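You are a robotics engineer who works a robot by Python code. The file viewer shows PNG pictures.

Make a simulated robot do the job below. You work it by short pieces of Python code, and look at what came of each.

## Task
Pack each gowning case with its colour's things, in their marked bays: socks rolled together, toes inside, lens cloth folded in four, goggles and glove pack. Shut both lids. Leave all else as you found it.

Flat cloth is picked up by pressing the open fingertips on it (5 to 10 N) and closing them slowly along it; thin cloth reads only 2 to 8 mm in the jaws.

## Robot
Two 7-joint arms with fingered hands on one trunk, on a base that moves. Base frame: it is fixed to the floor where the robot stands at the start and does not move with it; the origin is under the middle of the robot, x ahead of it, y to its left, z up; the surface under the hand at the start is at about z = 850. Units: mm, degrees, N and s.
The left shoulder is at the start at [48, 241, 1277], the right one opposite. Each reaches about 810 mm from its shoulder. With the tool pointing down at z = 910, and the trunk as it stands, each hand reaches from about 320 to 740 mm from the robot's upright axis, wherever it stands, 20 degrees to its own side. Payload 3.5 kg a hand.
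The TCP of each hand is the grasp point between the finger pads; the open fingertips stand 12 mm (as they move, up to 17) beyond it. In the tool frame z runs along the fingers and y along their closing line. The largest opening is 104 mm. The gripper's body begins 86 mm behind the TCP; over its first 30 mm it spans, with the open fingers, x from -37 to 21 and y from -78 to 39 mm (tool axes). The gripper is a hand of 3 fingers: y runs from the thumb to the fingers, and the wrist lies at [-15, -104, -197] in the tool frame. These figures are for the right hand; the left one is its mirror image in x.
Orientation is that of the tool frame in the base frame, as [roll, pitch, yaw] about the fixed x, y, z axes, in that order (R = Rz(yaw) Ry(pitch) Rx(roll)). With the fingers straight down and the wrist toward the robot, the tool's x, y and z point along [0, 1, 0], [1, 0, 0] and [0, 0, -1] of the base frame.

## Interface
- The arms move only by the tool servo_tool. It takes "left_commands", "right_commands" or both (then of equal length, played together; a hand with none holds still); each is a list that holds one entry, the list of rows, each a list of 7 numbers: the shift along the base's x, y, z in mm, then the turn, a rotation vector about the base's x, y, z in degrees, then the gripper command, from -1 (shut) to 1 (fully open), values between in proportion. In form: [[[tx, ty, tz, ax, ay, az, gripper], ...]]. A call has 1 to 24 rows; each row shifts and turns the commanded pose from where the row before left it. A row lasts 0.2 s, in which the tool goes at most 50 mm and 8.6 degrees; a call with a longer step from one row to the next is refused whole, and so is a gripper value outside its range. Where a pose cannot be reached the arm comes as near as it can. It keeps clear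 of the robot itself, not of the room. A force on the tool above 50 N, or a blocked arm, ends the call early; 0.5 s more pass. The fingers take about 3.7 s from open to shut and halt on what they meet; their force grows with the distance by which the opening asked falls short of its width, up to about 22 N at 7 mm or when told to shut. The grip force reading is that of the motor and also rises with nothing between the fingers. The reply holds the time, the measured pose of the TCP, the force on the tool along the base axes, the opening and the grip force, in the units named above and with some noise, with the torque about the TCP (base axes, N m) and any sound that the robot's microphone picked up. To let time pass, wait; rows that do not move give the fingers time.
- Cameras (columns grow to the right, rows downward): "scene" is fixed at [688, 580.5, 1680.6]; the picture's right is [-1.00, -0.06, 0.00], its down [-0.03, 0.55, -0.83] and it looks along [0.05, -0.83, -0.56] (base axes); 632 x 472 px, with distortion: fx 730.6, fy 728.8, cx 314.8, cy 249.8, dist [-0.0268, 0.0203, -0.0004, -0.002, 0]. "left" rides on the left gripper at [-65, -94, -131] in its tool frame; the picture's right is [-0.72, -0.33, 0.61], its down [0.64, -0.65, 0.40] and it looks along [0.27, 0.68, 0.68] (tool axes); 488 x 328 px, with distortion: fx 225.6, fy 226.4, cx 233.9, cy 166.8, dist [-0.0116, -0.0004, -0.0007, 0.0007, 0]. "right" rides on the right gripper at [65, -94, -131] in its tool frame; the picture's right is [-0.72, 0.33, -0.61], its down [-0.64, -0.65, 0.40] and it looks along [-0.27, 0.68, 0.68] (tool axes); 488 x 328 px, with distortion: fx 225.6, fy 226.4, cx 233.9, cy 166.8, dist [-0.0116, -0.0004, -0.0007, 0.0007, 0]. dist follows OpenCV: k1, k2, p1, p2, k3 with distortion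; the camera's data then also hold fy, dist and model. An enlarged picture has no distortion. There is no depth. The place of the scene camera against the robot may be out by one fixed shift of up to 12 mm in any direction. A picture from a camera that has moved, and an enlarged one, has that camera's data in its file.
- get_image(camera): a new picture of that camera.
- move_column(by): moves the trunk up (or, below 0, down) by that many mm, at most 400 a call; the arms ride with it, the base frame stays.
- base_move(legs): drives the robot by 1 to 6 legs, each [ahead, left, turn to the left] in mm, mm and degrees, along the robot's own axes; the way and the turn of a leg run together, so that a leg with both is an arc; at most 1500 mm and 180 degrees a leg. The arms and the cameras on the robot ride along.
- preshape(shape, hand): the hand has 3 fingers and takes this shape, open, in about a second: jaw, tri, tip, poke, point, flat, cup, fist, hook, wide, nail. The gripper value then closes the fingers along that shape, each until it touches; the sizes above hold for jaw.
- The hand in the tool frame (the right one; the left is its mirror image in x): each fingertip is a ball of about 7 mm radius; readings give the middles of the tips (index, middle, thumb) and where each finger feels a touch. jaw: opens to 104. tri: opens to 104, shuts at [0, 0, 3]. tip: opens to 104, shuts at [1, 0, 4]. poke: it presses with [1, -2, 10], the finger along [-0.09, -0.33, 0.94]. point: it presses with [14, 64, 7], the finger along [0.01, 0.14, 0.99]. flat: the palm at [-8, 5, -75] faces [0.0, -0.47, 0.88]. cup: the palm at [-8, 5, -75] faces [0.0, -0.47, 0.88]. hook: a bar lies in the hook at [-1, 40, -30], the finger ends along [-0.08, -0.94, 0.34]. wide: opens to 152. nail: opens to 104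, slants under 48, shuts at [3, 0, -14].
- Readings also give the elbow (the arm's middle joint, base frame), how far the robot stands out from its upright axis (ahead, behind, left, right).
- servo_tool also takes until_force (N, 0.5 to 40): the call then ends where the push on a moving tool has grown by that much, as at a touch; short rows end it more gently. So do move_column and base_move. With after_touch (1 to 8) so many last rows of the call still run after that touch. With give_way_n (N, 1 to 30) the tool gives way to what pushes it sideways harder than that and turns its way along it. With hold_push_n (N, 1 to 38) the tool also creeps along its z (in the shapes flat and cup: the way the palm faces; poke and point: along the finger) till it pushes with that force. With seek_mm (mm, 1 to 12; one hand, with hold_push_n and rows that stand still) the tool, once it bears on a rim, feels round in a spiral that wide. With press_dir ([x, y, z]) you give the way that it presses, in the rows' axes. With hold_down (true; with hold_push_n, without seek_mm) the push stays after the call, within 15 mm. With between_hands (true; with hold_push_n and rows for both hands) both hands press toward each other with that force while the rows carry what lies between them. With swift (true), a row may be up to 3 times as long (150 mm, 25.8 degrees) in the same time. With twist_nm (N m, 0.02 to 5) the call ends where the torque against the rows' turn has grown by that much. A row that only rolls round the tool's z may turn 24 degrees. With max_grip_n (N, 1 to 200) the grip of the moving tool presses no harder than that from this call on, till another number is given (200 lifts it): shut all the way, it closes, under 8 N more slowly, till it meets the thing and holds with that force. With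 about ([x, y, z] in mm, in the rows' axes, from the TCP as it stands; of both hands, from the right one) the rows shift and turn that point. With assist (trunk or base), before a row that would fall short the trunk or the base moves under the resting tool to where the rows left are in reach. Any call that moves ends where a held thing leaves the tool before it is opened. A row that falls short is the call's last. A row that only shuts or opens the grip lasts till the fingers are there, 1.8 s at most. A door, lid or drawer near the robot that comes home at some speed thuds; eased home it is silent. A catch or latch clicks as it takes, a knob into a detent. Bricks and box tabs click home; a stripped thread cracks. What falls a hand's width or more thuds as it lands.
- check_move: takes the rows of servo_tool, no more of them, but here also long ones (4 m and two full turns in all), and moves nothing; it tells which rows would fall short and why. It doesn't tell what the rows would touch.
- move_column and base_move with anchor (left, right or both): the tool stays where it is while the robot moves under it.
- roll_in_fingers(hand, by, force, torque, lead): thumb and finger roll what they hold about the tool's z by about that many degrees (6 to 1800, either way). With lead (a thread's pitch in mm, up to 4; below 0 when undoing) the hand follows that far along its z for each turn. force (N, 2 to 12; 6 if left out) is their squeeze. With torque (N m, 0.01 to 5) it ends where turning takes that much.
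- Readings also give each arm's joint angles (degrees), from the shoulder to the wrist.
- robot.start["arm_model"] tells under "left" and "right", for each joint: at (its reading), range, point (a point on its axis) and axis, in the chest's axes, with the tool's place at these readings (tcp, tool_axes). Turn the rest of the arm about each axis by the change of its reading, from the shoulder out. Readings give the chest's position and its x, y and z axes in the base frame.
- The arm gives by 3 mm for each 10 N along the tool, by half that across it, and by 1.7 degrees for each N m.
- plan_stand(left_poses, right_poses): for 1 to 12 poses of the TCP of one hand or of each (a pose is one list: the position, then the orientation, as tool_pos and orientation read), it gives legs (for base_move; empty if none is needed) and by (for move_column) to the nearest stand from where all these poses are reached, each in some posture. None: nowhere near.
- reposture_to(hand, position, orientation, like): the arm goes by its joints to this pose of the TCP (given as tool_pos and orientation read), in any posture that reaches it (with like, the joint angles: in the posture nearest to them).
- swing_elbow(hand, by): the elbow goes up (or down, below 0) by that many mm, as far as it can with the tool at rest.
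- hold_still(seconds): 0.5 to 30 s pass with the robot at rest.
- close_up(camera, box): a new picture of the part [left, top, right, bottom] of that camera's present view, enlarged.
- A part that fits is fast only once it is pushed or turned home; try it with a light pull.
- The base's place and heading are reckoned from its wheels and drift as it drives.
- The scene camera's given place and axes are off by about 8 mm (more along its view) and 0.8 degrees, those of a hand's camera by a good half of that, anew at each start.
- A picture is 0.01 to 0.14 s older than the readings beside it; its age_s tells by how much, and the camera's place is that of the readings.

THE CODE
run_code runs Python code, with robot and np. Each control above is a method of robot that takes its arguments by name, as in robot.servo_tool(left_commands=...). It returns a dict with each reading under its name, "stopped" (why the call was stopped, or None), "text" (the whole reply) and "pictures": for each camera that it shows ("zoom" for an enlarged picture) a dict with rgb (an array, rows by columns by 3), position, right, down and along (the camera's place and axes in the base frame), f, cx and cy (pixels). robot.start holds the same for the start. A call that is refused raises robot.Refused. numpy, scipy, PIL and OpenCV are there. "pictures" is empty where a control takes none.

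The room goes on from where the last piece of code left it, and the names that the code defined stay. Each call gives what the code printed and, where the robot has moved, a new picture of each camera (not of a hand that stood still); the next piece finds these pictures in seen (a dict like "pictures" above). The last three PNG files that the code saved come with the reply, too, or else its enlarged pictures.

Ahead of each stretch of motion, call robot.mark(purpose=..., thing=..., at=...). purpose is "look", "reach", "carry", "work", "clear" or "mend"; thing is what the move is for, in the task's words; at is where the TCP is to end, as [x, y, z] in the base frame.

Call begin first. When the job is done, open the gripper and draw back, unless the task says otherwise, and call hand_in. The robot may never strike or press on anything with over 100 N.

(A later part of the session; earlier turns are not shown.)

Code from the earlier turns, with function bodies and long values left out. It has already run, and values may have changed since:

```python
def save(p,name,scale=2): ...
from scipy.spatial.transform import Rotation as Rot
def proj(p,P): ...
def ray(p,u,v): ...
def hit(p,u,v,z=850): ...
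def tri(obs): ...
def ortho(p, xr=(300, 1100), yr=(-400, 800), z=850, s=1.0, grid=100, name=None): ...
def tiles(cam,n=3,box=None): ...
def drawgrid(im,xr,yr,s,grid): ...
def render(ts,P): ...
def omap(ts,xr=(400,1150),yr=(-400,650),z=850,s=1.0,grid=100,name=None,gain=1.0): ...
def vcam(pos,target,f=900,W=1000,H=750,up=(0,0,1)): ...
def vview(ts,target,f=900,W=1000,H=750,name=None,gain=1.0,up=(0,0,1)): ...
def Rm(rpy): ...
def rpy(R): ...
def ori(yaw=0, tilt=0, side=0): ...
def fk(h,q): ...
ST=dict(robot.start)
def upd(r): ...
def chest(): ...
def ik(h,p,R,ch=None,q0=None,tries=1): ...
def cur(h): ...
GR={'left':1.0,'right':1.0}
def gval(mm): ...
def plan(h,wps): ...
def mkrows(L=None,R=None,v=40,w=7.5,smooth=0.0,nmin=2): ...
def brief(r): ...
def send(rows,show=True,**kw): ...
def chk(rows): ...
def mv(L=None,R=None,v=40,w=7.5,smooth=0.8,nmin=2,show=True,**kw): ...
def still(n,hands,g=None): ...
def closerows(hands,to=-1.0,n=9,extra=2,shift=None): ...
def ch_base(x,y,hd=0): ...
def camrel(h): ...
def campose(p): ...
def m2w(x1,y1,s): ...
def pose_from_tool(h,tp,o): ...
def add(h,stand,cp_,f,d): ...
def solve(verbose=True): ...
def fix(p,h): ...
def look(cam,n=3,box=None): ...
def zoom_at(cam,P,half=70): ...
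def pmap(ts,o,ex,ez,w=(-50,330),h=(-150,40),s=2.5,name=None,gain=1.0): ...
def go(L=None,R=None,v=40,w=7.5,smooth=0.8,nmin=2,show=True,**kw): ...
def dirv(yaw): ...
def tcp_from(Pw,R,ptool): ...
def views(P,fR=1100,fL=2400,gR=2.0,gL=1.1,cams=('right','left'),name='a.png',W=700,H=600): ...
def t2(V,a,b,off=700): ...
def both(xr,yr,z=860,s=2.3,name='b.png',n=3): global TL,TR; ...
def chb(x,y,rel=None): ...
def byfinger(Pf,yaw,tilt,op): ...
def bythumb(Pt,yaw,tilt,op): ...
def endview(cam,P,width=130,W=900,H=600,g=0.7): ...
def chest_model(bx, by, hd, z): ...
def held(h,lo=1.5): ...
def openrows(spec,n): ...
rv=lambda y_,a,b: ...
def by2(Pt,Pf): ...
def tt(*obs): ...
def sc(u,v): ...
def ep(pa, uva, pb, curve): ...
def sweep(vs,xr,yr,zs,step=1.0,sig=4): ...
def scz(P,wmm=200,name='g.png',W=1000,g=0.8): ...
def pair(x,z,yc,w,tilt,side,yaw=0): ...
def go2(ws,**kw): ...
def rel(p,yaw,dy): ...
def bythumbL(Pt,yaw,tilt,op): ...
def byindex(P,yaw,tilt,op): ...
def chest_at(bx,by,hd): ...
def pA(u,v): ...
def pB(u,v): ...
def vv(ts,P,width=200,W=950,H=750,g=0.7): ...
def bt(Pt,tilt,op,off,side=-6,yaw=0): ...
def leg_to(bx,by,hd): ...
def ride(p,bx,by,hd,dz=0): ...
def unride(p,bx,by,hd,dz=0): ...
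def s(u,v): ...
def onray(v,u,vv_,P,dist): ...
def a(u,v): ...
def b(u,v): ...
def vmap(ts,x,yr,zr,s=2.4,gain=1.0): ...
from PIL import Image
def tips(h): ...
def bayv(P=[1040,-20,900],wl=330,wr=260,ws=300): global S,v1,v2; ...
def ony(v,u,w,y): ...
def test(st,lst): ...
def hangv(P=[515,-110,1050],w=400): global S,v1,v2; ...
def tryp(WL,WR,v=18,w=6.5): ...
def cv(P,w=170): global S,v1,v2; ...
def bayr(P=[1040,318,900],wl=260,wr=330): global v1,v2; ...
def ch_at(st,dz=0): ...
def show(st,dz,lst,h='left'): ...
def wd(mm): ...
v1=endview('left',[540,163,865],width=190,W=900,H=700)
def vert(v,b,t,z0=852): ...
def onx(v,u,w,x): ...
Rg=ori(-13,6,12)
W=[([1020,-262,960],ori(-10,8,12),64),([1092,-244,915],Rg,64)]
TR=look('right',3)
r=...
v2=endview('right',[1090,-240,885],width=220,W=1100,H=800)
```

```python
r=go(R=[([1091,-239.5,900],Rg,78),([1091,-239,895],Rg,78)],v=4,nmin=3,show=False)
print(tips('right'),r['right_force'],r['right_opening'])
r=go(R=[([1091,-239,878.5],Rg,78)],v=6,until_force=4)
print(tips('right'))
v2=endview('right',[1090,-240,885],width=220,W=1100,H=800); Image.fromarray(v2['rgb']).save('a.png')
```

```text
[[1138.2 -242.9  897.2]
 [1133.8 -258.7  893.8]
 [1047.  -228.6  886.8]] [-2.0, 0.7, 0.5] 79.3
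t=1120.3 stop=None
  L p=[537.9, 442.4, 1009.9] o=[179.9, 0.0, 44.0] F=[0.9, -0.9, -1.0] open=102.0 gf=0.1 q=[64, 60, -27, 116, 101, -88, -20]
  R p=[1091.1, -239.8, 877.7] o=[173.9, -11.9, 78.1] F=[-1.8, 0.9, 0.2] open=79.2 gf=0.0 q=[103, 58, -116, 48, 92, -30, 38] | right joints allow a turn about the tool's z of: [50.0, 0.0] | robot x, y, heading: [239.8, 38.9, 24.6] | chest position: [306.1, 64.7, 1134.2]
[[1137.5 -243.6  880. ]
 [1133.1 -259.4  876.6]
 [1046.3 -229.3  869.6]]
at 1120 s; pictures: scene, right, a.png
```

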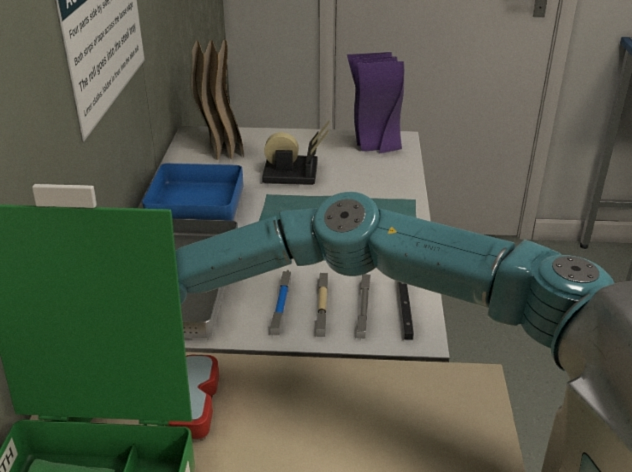

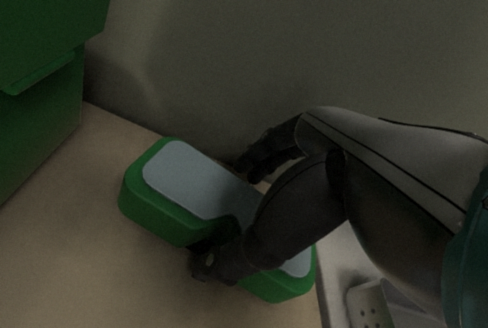

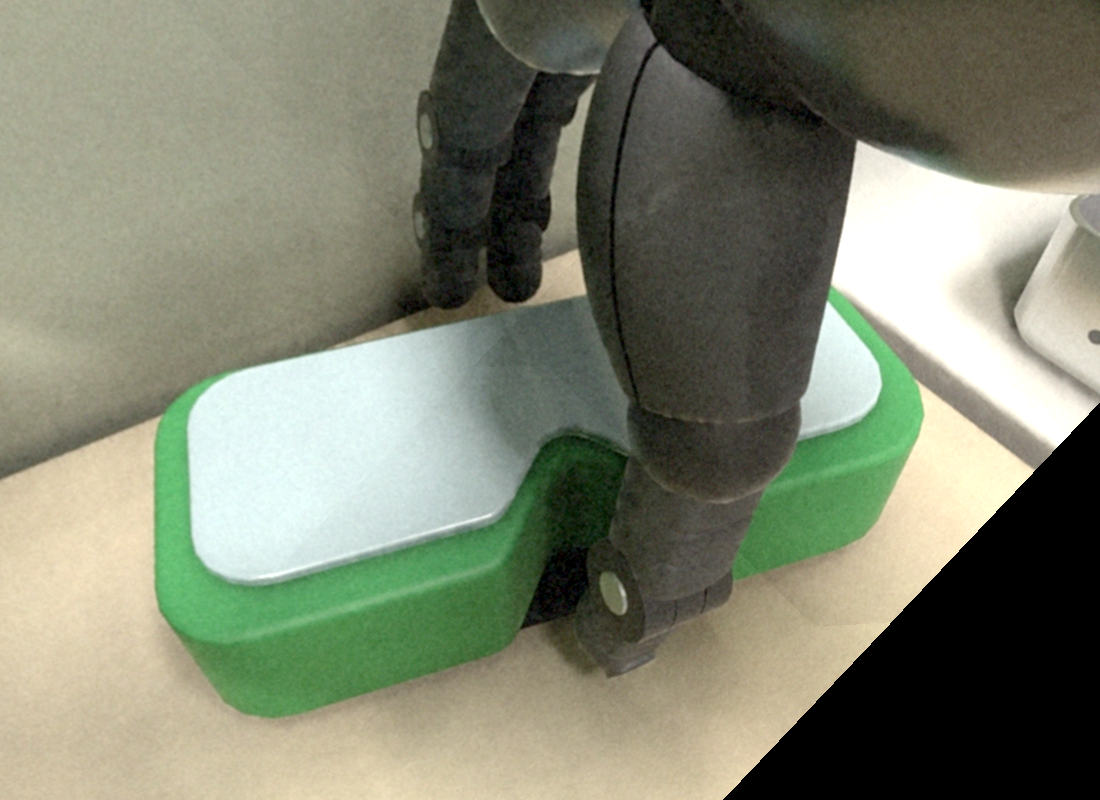

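```python
Rg=ori(-13,1,12)
r=go(R=[([1091.5,-239,880],Rg,68)],v=4,w=2.5,show=False,max_grip_n=12)
print(tips('right'),r['right_force'],r['right_opening'])
r=send(closerows(['right'],to=gval(36),n=5,extra=2),max_grip_n=12)
print(tips('right'))
v2=endview('right',[1090,-240,885],width=220,W=1100,H=800); Image.fromarray(v2['rgb']).save('a.png')
```

```text
[[1130.8 -240.7  878.8]
 [1128.3 -257.3  876.2]
 [1056.4 -230.6  876.5]] [-0.9, 0.2, 0.4] 63.4
t=1123.1 stop=None
  L p=[537.9, 442.4, 1009.9] o=[179.9, -0.1, 44.0] F=[0.7, -1.2, -0.8] open=102.0 gf=0.0 q=[64, 60, -27, 116, 101, -89, -20]
  R p=[1091.2, -238.8, 880.4] o=[178.7, -12.2, 77.3] F=[-1.6, 0.7, 0.1] open=57.9 gf=12.3 q=[101, 54, -111, 38, 101, -37, 26] | left_mean force: [0.83, -0.72, -0.92] | right_mean force: [-1.42, 0.56, 0.15] | right_touch: [[6.3, 32.0, 3.5], [-11.5, 30.8, 3.5], [0.2, -32.9, 2.9]] | right joints allow a turn about the tool's z of: [40.0, -10.0] | robot x, y, heading: [239.8, 38.9, 24.6] | chest position: [306.0, 64.6, 1134.2]
[[1128.1 -240.4  878.6]
 [1124.3 -256.   874.9]
 [1055.  -229.9  876.4]]
at 1123 s; pictures: scene, right, a.png
```

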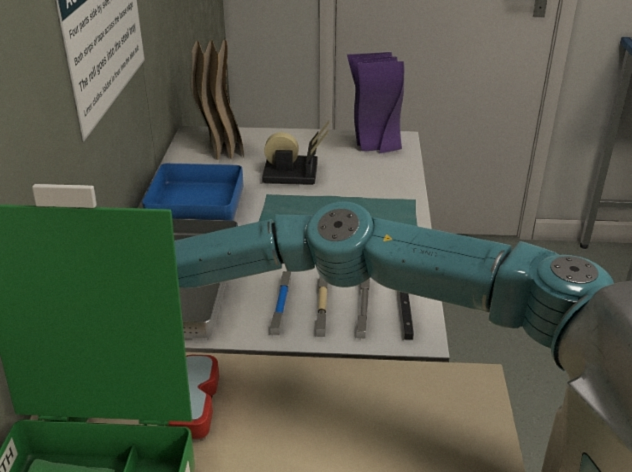

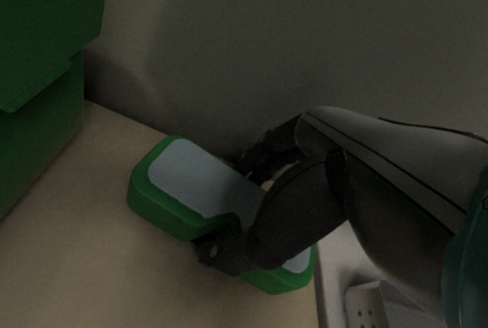

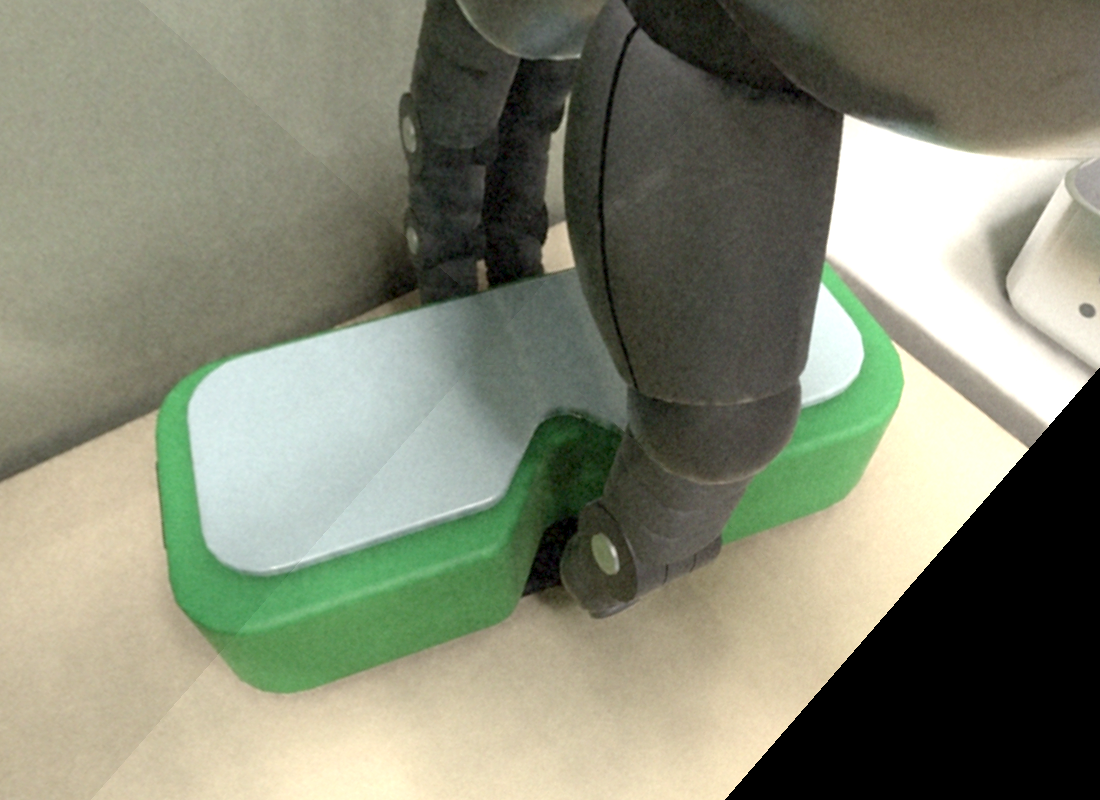

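```python
p,R=cur('right')
Gw=np.array([1090.5,-237.5,867]); Gr=Rot.from_euler('z',-13,degrees=True)
g_off=R.inv().apply(Gw-p); g_rot=R.inv()*Gr
def gog(p,R,off=None,rot=None):
    off=g_off if off is None else off; rot=g_rot if rot is None else rot
    c=np.array(p)+R.apply(off); Q=R*rot
    return {(a,b,d):(c+Q.apply([a*30,b*70,d*17])).round(1) for a in (-1,1) for b in (-1,1) for d in (-1,1)}
robot.mark(purpose='carry',thing='green goggles',at=[945,-12,900])
W=[([1086,-241,912],ori(-13,2,12),None),([1020,-246,952],ori(-11,3,12),None),([880,-240,975],ori(-5,2,10),None),([815,-200,988],ori(0,0,8),None)]
tryp(None,W,v=28)
r=go(R=W,v=28)
print(tips('right'))
vs=scz([800,-200,1010],260,'b.png')
v2=endview('right',[815,-200,985],width=220,W=1100,H=800); Image.fromarray(v2['rgb']).save('a.png')
```

```text
13 every row is in reach
t=1126.2 stop=None
  L p=[537.9, 442.4, 1009.9] o=[179.9, 0.0, 44.0] F=[1.2, -0.7, -0.7] open=102.0 gf=0.1 q=[64, 60, -27, 116, 101, -88, -20]
  R p=[815.3, -199.4, 987.7] o=[179.9, -8.0, 90.0] F=[-1.3, -0.2, -0.9] open=57.8 gf=11.8 q=[134, 103, -107, 128, 69, -77, 53] | right_touch: [[5.5, 31.9, 4.7], [-10.9, 30.3, 4.0], [-0.1, -32.9, 2.5]] | right joints allow a turn about the tool's z of: [130.0, -210.0] | robot x, y, heading: [239.8, 38.9, 24.6] | chest position: [306.0, 64.6, 1134.4]
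[[ 851.6 -192.9  984.6]
 [ 851.3 -209.2  982.1]
 [ 777.9 -199.   984.5]]
at 1126 s; pictures: scene, right, b.png, a.png
```

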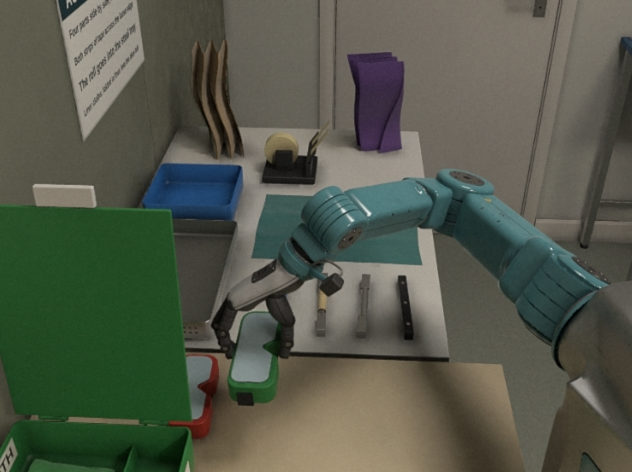

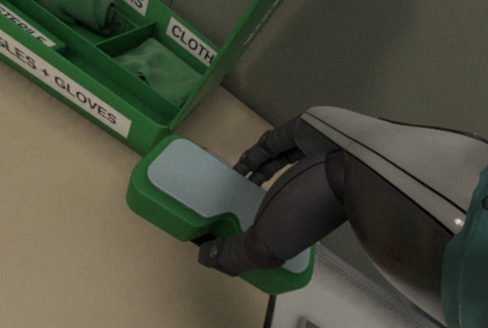

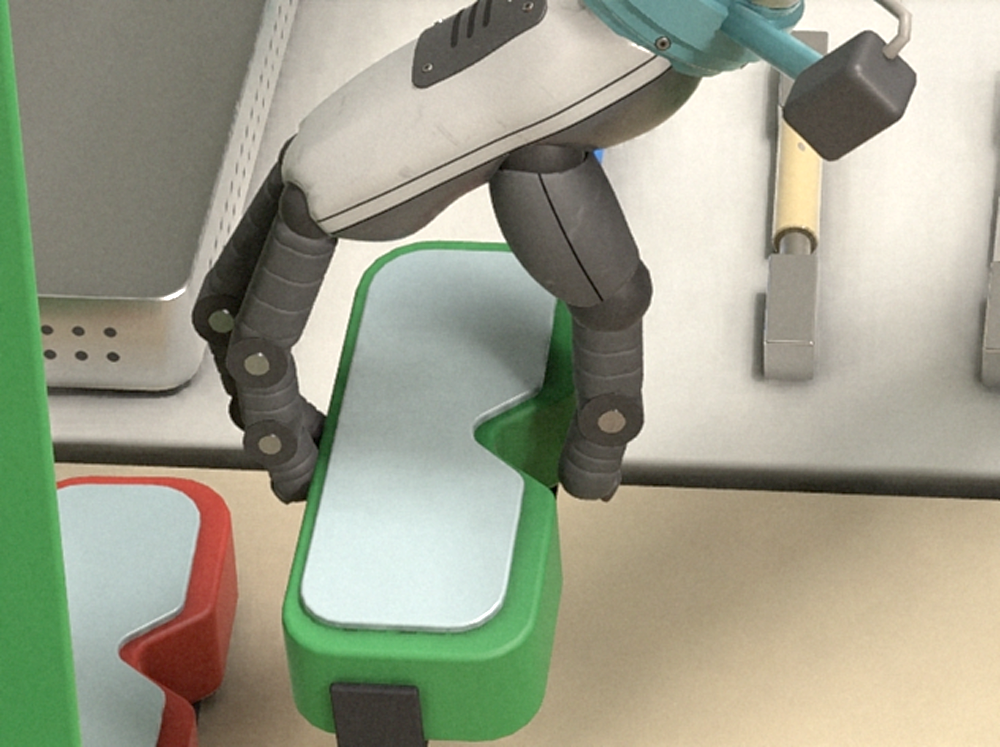

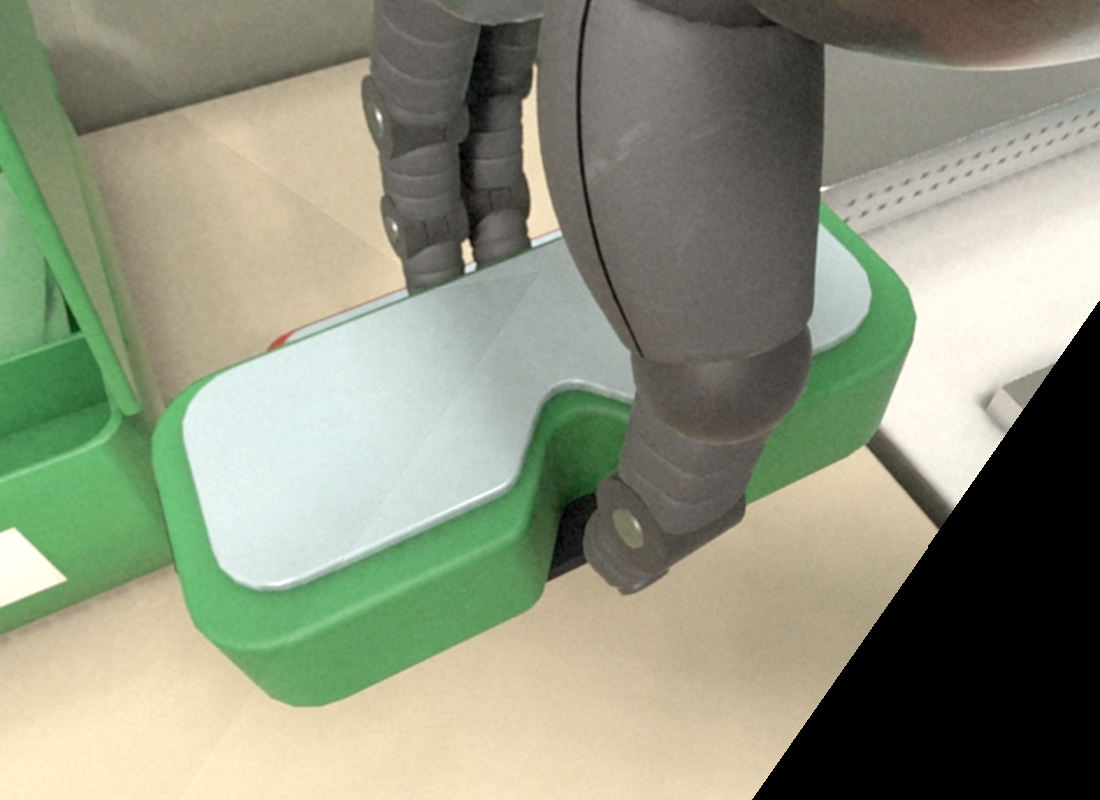

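```python
def ony_(v,u,w,y):
    o,d=ray(v,u,w); return (o+d*(y-o[1])/d[1]).round(1)
for uv in [(590,475),(620,480),(640,420),(643,335),(651,295),(640,250),(615,185)]: print(ony_(vs,*uv,-206))
Rp=ori(0,-11,-2)
Pp=np.array([946,-10,908.])
print(gog(Pp,Rp)); print((Pp+Rp.apply(np.array(ST['right_fingertips']))).round(1))
show(None,0,[('above',[935,-12,975],ori(0,-9,0)),('place',Pp,Rp)],'right')
v2=endview('right',[950,0,900],width=380,W=1100,H=800); Image.fromarray(v2['rgb']).save('a.png')
```

```text
[ 778.8 -206.   971.8]
[ 770.8 -206.   970.4]
[ 765.1 -206.   991.6]
[ 763.9 -206.  1020.6]
[ 761.6 -206.  1033.9]
[ 764.2 -206.  1048.5]
[ 770.2 -206.  1069.1]
{(-1, -1, -1): array([912.6, -84.1, 902.4]), (-1, -1, 1): array([919.7, -75.7, 934.6]), (-1, 1, -1): array([906.1,  51.7, 868.6]), (-1, 1, 1): array([913.2,  60. , 900.8]), (1, -1, -1): array([971.3, -84.4, 889.7]), (1, -1, 1): array([978.3, -76.1, 921.9]), (1, 1, -1): array([964.8,  51.3, 855.9]), (1, 1, 1): array([971.8,  59.6, 888.1])}
[[980.8  -4.1 896.9]
 [980.6 -20.6 897.4]
 [908.7 -10.2 912. ]]
stand None 0
    above 0.0 [ 119.   50. -106.   88.   76.  -75.   64.] [ 700. -255. 1189.]
    place 0.0 [ 111.   47. -107.   82.   74.  -70.   63.] [ 711. -237. 1161.]
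at 1126 s; pictures: a.png
```

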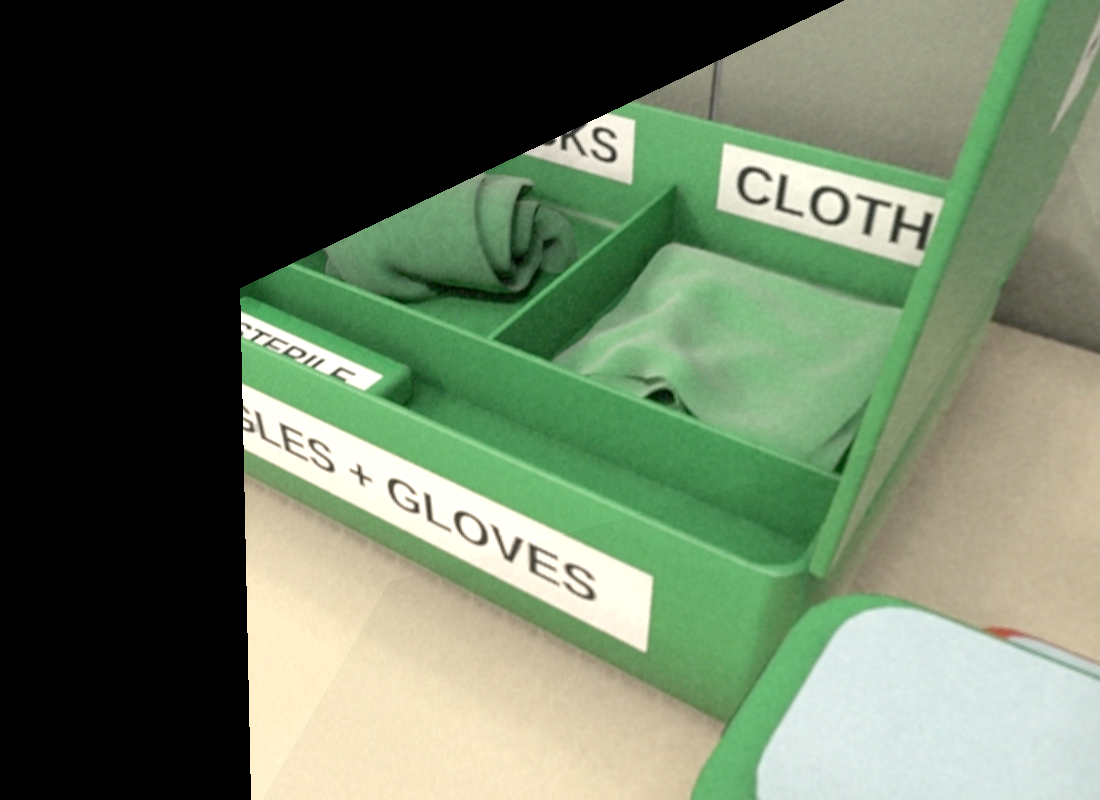

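```python
for nm,uv,z in [('rimF',(250,347),925),('rimF',(500,452),925),('rimF',(740,562),925),('rimR',(822,535),925),('div',(300,266),890),('div',(495,342),890),('div',(835,476),890),('divfoot',(420,385),854),('divfoot',(780,535),854),('pack',(408,366),871),('pack',(378,395),871)]:
    print(nm,hit(v2,*uv,z).round(1))
W=[([812,-110,992],ori(0,-2,8),None),([850,-25,990],ori(0,-6,6),None),([943,-10,975],ori(0,-10,2),None)]
tryp(None,W,v=28)
print(gog(W[-1][0],W[-1][1]))
```

```text
rimF [892.7  80.  925. ]
rimF [896.7 -18.2 925. ]
rimF [896.8 -94.4 925. ]
rimR [ 917.4 -108.3  925. ]
div [976.3 146.7 890. ]
div [978.   44.3 890. ]
div [979.5 -93.7 890. ]
divfoot [974.7  82.7 854. ]
divfoot [979.  -79.8 854. ]
pack [965.7  79.9 871. ]
pack [944.7  77.6 871. ]
11 every row is in reach
{(-1, -1, -1): array([908.9, -83. , 963.7]), (-1, -1, 1): array([915.4, -77. , 996.5]), (-1, 1, -1): array([904.6,  54.7, 939.3]), (-1, 1, 1): array([911.2,  60.8, 972.1]), (1, -1, -1): array([967.7, -83.3, 952. ]), (1, -1, 1): array([974.3, -77.3, 984.8]), (1, 1, -1): array([963.5,  54.5, 927.6]), (1, 1, 1): array([970. ,  60.5, 960.4])}
at 1126 s; pictures: scene
```

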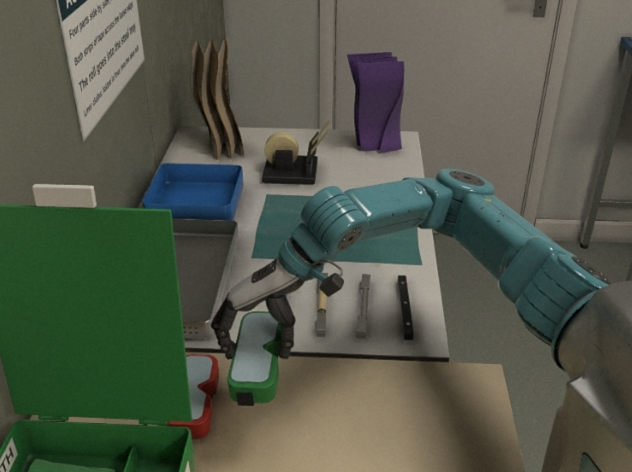

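```python
r=go(R=W,v=26)
print(tips('right'))
bayr([943,-10,930],wl=300,wr=260)
```

```text
t=1129.0 stop=None
  L p=[537.8, 442.4, 1010.0] o=[179.9, -0.1, 44.0] F=[0.7, -0.4, -0.2] open=102.0 gf=0.1 q=[64, 60, -27, 116, 101, -88, -21]
  R p=[942.8, -9.7, 975.6] o=[-169.9, -2.3, 89.7] F=[-1.1, 0.6, -0.6] open=57.8 gf=12.1 q=[121, 49, -110, 84, 81, -71, 62] | right_touch: [[6.2, 31.7, 4.3], [-11.0, 30.8, 3.9], [-0.3, -32.4, 3.6]] | right joints allow a turn about the tool's z of: [80.0, -90.0] | robot x, y, heading: [239.8, 38.9, 24.6] | chest position: [305.6, 64.5, 1135.2]
[[977.9  -3.5 965.5]
 [977.5 -20.  964.7]
 [905.4  -9.7 979. ]]
at 1129 s; pictures: scene, right, a.png
```

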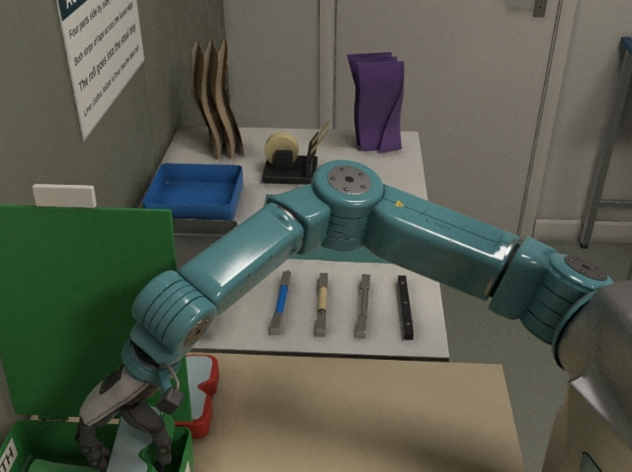

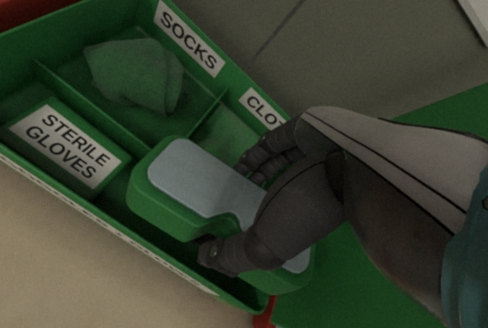

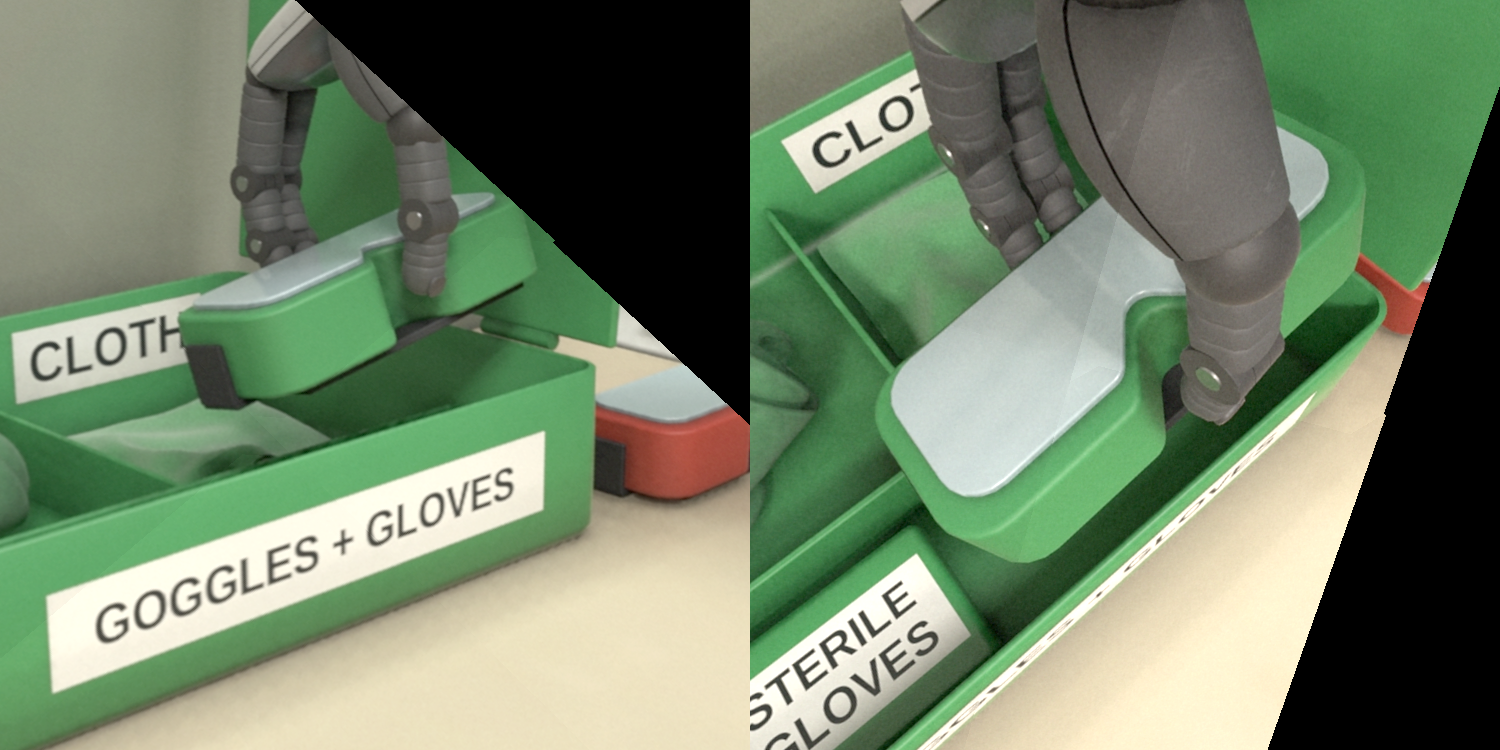

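```python
for nm,uv,z in [('rimF',(925,742),925),('rimF',(1150,537),925),('rimF',(1370,332),925),('rimR',(1372,287),925),('div',(752,597),890),('div',(895,478),890),('pack',(922,530),871),('pack',(995,640),871),('label',(917,554),871),('label',(971,637),871)]:
    print(nm,hit(v2,uv[0]-750,uv[1],z).round(1))
print('rim corner',tt((v1,590,364),(v2,1383-750,305)))
print('div T',tt((v1,178,483),(v2,895-750,478)))
print('notch',tt((v1,363,250),(v2,1140-750,297)))
p,R=cur('right'); print(gog(p,R))
```

```text
rimF [894.8 103.5 925. ]
rimF [896.5  19.1 925. ]
rimF [899.9 -91.7 925. ]
rimR [ 912.2 -107.6  925. ]
div [976.8 136.  890. ]
div [981.6  74.2 890. ]
pack [964.7  79.2 871. ]
pack [912.   80.3 871. ]
label [957.9  85.8 871. ]
label [918.7  86.6 871. ]
rim corner ([905.6, -101.3, 925.7], array([2.6, 2.6]))
div T ([974.7, 70.5, 897.2], array([4.3, 4.3]))
notch ([942.4, -9.0, 981.4], array([4.4, 4.4]))
{(-1, -1, -1): array([908.7, -82.7, 964. ]), (-1, -1, 1): array([915.3, -76.9, 996.8]), (-1, 1, -1): array([904.3,  55.2, 940.3]), (-1, 1, 1): array([910.9,  61. , 973.2]), (1, -1, -1): array([967.5, -82.9, 952.2]), (1, -1, 1): array([974.1, -77. , 985. ]), (1, 1, -1): array([963.1,  55.1, 928.5]), (1, 1, 1): array([969.7,  60.9, 961.4])}
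at 1129 s; pictures: none, as the robot has not moved
```

```python
Rp=ori(1,-11,-1)
r=go(R=[([946.5,-10,950],ori(0.5,-11,0),None),([948.5,-10,932],Rp,None)],v=15,show=False)
print(r['stopped'],r['right_force'],r['right_tool_pos'])
r=go(R=[([949.5,-10,918],Rp,None),([949.5,-10,903],Rp,None)],v=4,until_force=3.5)
print(tips('right')); p,R=cur('right'); print(gog(p,R))
bayr([943,-10,900],wl=300,wr=260)
```

```text
None [-0.3, -0.6, -1.0] [947.7, -10.7, 932.4]
t=1132.7 stop=stopped in row 9 (right hand): the force on the tool changed by as much as was asked; the commanded pose now lies on the row's line, as far along as the tool got
  L p=[537.7, 442.4, 1009.9] o=[179.9, 0.0, 44.0] F=[0.5, 0.0, -0.1] open=102.0 gf=0.1 q=[64, 60, -27, 116, 101, -88, -21]
  R p=[950.3, -9.5, 906.0] o=[-169.2, 1.2, 91.3] F=[0.1, -0.1, 1.2] open=57.6 gf=12.4 q=[114, 46, -113, 81, 77, -65, 62] | right_touch: [[6.0, 30.9, 3.9], [-11.9, 30.9, 5.2], [0.3, -32.9, 2.8]] | right joints allow a turn about the tool's z of: [70.0, -80.0] | robot x, y, heading: [239.8, 38.9, 24.6] | chest position: [305.7, 64.6, 1134.9] | stopped in row 9 (right hand): the force on the tool changed by as much as was asked; the commanded pose now lies on the row's line, as far along as the tool got
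[[985.1  -2.9 895.1]
 [985.1 -19.4 895.4]
 [913.  -10.4 909.9]]
{(-1, -1, -1): array([918.2, -84. , 899.3]), (-1, -1, 1): array([924.9, -76. , 931.6]), (-1, 1, -1): array([909.6,  52. , 867.3]), (-1, 1, 1): array([916.4,  60.1, 899.7]), (1, -1, -1): array([976.8, -83.2, 886.8]), (1, -1, 1): array([983.6, -75.2, 919.1]), (1, 1, -1): array([968.3,  52.8, 854.8]), (1, 1, 1): array([975. ,  60.8, 887.2])}
at 1133 s; pictures: scene, right, a.png
```

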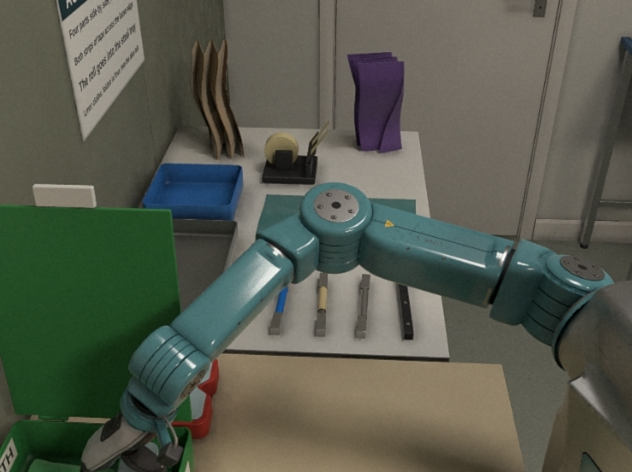

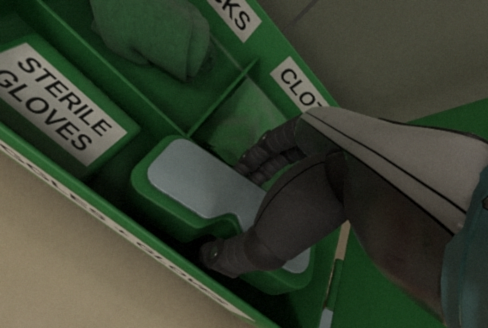

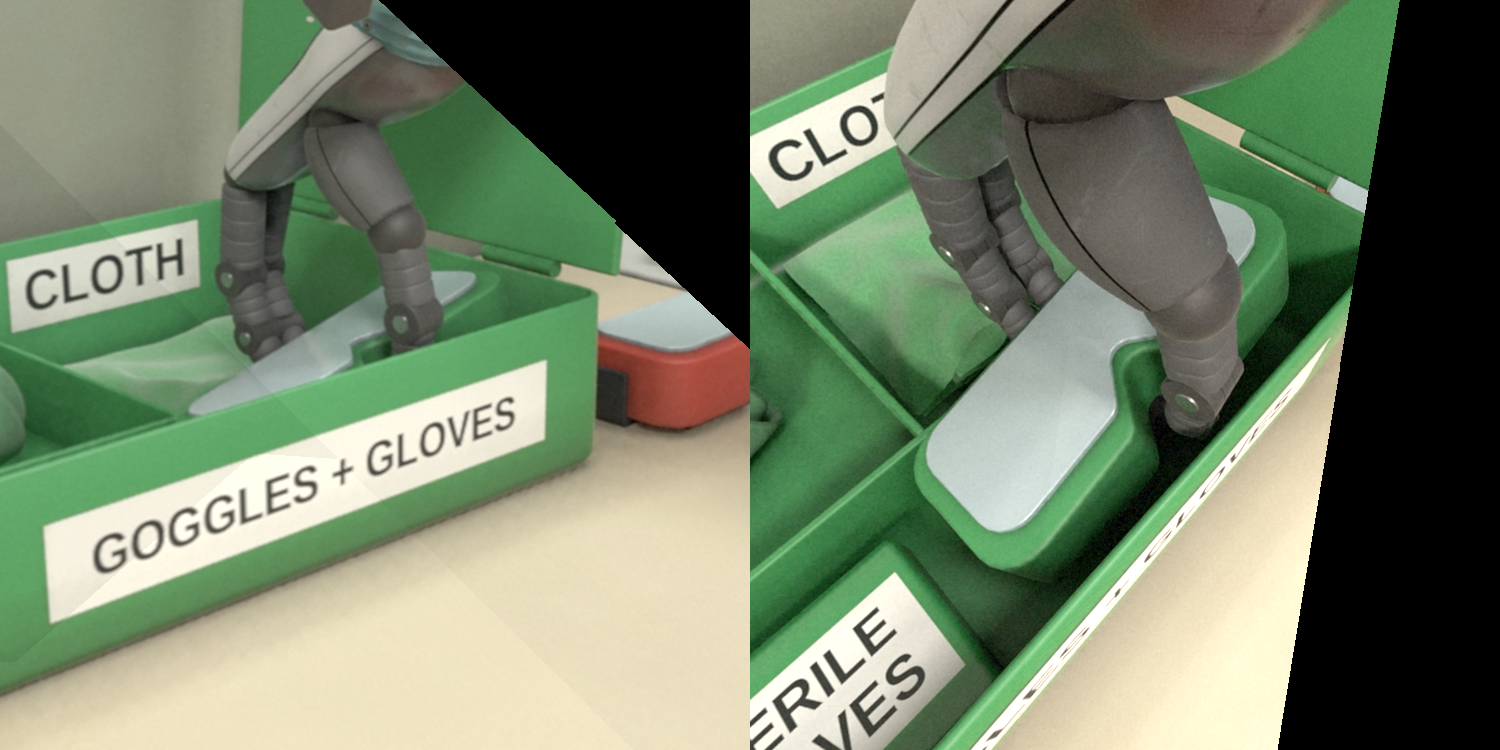

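```python
robot.mark(purpose='clear',thing='green goggles',at=[950,-10,975])
g1=gval(56); g2=gval(66)
r=send({'right':[[0,0,0,0,0,0,g1],[1.2,0,0.3,0,0,0,gval(61)],[1.3,0,0.3,0,0,0,g2],[0,0,0,0,0,0,g2],[0,0,0,0,0,0,g2]]})
print(tips('right'))
bayr([943,-10,890],wl=300,wr=260)
```

```text
t=1134.0 stop=None
  L p=[537.8, 442.4, 1010.0] o=[179.9, -0.1, 44.0] F=[0.5, -0.2, -0.1] open=102.0 gf=0.1 q=[64, 60, -27, 116, 101, -88, -21]
  R p=[952.7, -10.4, 906.1] o=[-169.1, 1.2, 91.3] F=[-0.5, 0.8, 0.5] open=67.2 gf=0.0 q=[114, 45, -113, 80, 77, -65, 62] | left_mean force: [0.56, -0.07, -0.21] | right_mean force: [-0.67, 0.72, 0.62] | right joints allow a turn about the tool's z of: [70.0, -80.0] | robot x, y, heading: [239.8, 38.9, 24.6] | chest position: [305.7, 64.6, 1134.9]
[[991.   -3.4 894.8]
 [991.4 -20.8 894.3]
 [910.5 -12.  910.5]]
at 1134 s; pictures: scene, right, a.png
```

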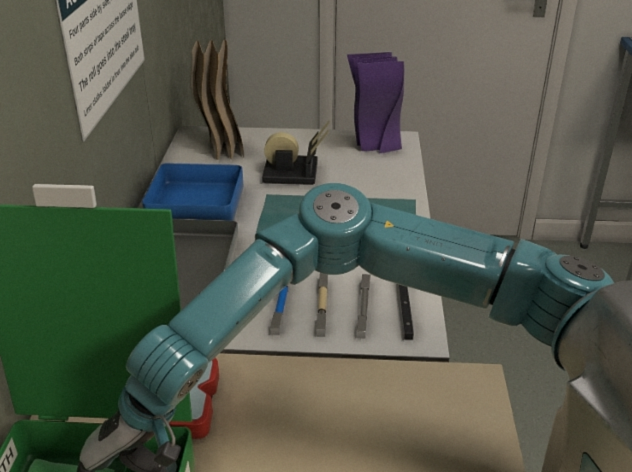

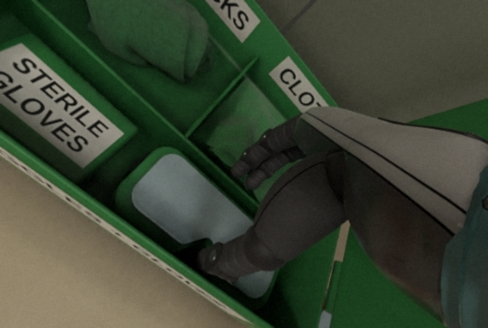

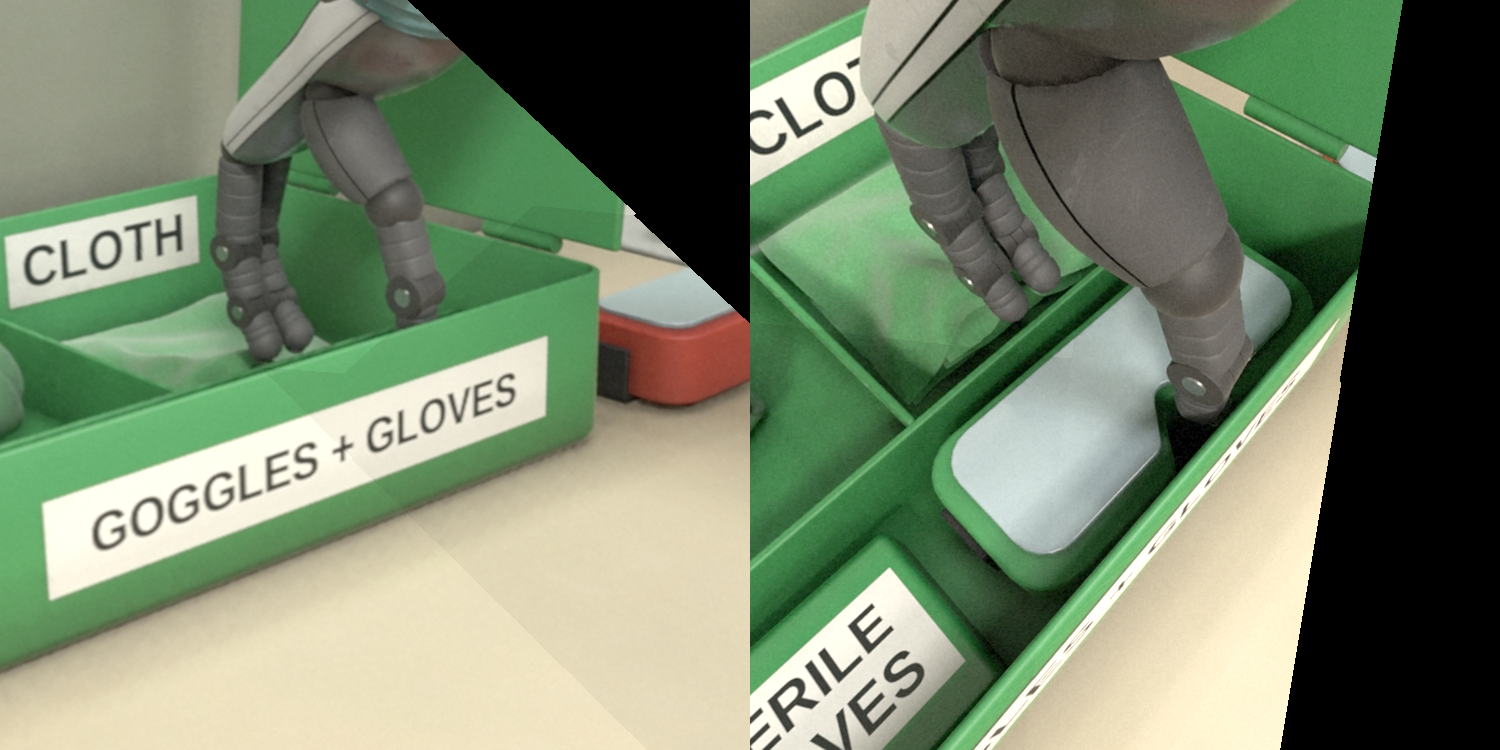

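```python
Rr=ori(2,0,-4)
W=[([954,-10,945],ori(1,-10,-1),None),([880,-25,975],ori(1,-5,0),68),([812,-100,975],ori(1,0,0),72),([816,-175,962],ori(2,2,0),78),([895,-224,932],ori(2,1,-3),78),([925,-226,912],Rr,78)]
robot.mark(purpose='reach',thing='red goggles',at=[927,-226,880])
r=go(R=W,v=30)
print(tips('right'))
v2=endview('right',[926,-226,885],width=220,W=1100,H=800); Image.fromarray(v2['rgb']).save('a.png')
TR=look('right',3)
Image.fromarray(omap(TR,xr=(840,1020),yr=(-330,-110),z=886,s=3.5,grid=50,gain=1.5)).save('b.png')
```

```text
t=1137.6 stop=None
  L p=[537.9, 442.5, 1009.9] o=[179.9, -0.1, 44.0] F=[1.0, 0.4, -0.3] open=102.0 gf=0.0 q=[64, 60, -27, 116, 101, -88, -21]
  R p=[925.6, -225.8, 912.6] o=[-179.8, 4.0, 92.0] F=[-1.2, 0.2, 0.3] open=78.8 gf=0.0 q=[119, 84, -113, 102, 61, -60, 47] | right joints allow a turn about the tool's z of: [140.0, -110.0] | robot x, y, heading: [239.8, 38.9, 24.6] | chest position: [305.8, 64.6, 1134.9]
[[ 971.3 -218.1  907.6]
 [ 972.6 -235.4  909.3]
 [ 878.6 -227.5  909.7]]
at 1138 s; pictures: scene, right, a.png, b.png
```

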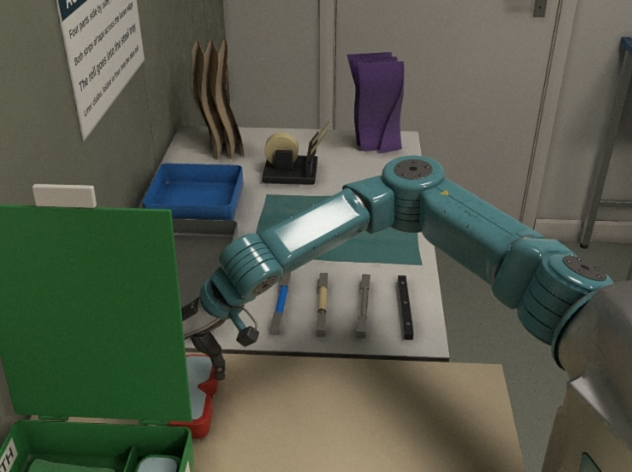

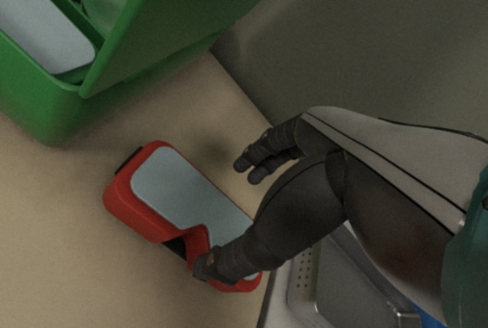

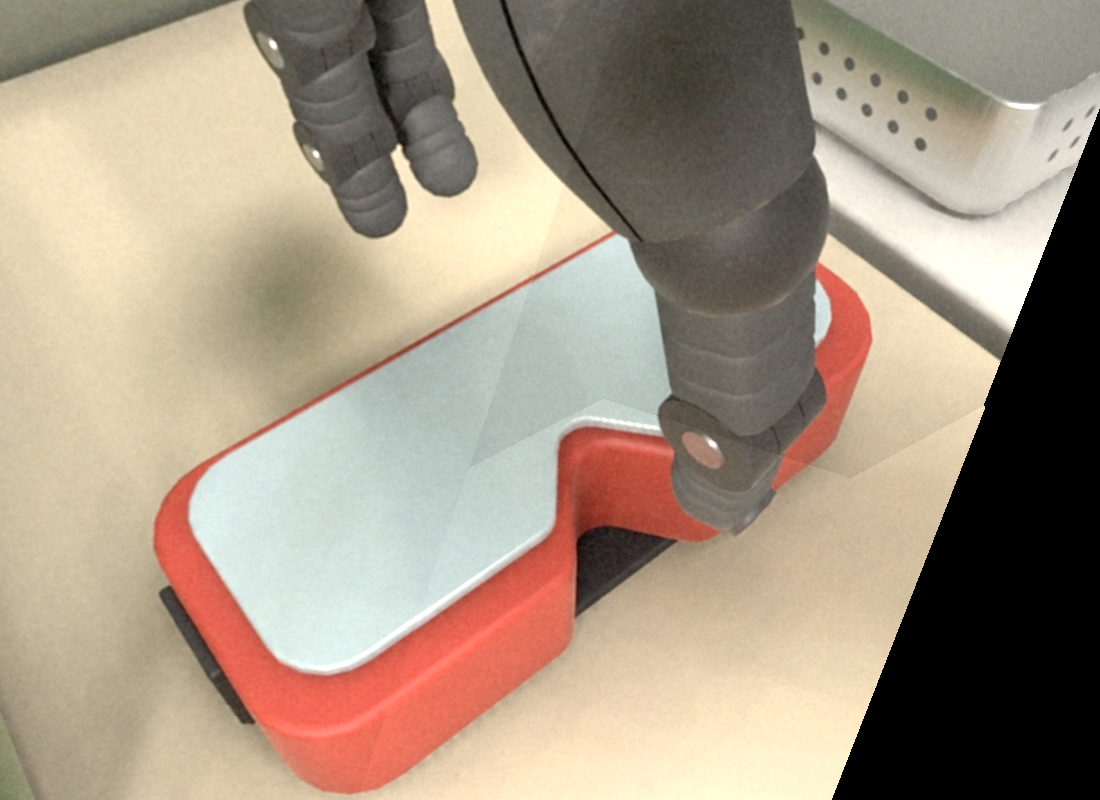

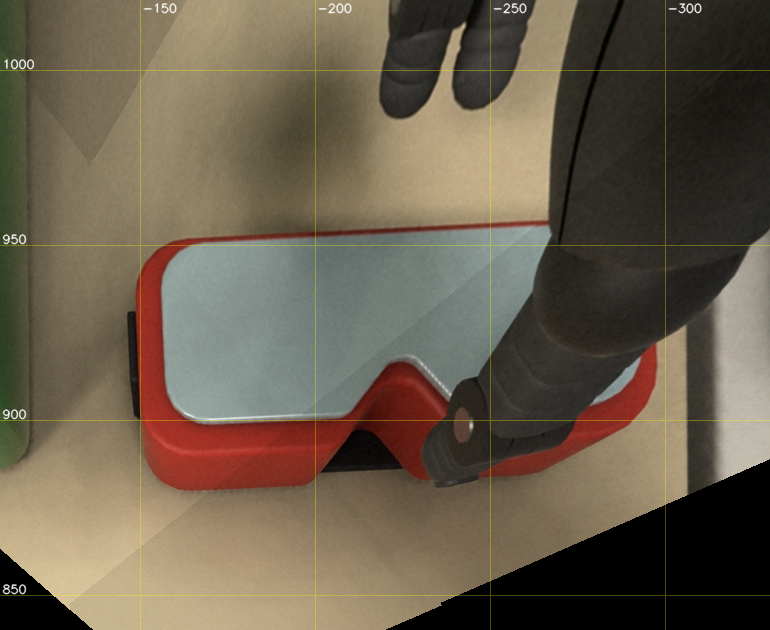

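```python
q=robot.get_image(camera='right')
print(q['text'][:400])
print(cur('right')[0],cur('left')[0],ST['robot x, y, heading'],GR)
print(q['pictures']['right']['position'])
v2=endview('right',[926,-226,885],width=220,W=800,H=600); Image.fromarray(v2['rgb']).save('a.png')
```

```text
taken
[ 925.6 -225.8  912.6] [ 537.9  442.5 1009.9] [239.8, 38.9, 24.6] {'left': 0.368421052631579, 'right': 0.5}
[ 830.1 -155.1 1039.2]
at 1138 s; pictures: a.png
```

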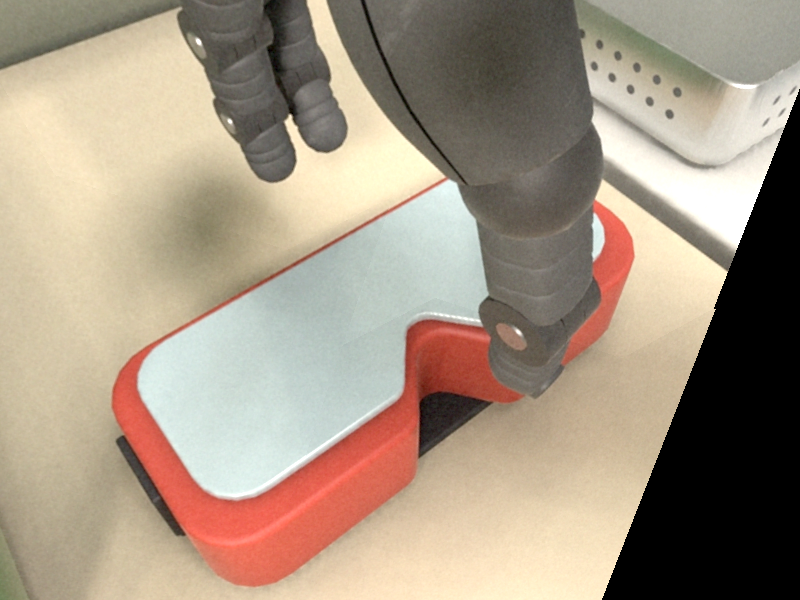

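```python
Rr=ori(2.6,0,-4)
r=go(R=[([928.5,-224.5,898],Rr,78),([928.8,-224.5,880.5],Rr,78)],v=9,until_force=4)
print(tips('right'))
if not r['stopped']:
    r=send(closerows(['right'],to=gval(40),n=5,extra=2),max_grip_n=12)
    print(tips('right'))
v2=endview('right',[926,-226,885],width=220,W=1100,H=800); Image.fromarray(v2['rgb']).save('a.png')
```

```text
t=1139.3 stop=None
  L p=[537.8, 442.4, 1009.9] o=[179.9, 0.0, 44.0] F=[0.8, 0.2, -0.4] open=102.0 gf=0.0 q=[64, 60, -27, 116, 101, -88, -21]
  R p=[927.9, -224.5, 880.1] o=[-179.9, 4.0, 92.5] F=[-0.6, 0.4, 0.0] open=78.8 gf=0.0 q=[115, 83, -115, 101, 58, -54, 51] | right joints allow a turn about the tool's z of: [140.0, -110.0] | robot x, y, heading: [239.8, 38.9, 24.6] | chest position: [305.8, 64.6, 1134.9]
[[ 973.6 -216.4  875.2]
 [ 974.9 -233.7  876.9]
 [ 880.9 -226.7  877.1]]
t=1141.3 stop=None
  L p=[537.9, 442.4, 1009.9] o=[179.9, -0.1, 44.0] F=[0.7, 0.2, -0.6] open=102.0 gf=0.0 q=[64, 60, -27, 116, 101, -88, -21]
  R p=[927.8, -224.4, 880.1] o=[-179.9, 4.0, 92.5] F=[-0.5, 0.3, 0.2] open=58.5 gf=11.7 q=[115, 83, -115, 101, 58, -54, 51] | left_mean force: [0.93, 0.3, -0.53] | right_mean force: [-0.66, 0.27, 0.0] | right_touch: [[6.2, 32.2, 3.8], [-11.7, 32.3, 4.3], [0.1, -31.4, 2.9]] | right joints allow a turn about the tool's z of: [140.0, -110.0] | robot x, y, heading: [239.8, 38.9, 24.6] | chest position: [305.8, 64.5, 1134.9]
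[[ 964.2 -217.   875.2]
 [ 965.3 -233.8  876.5]
 [ 891.7 -225.9  877.1]]
at 1141 s; pictures: scene, right, a.png
```

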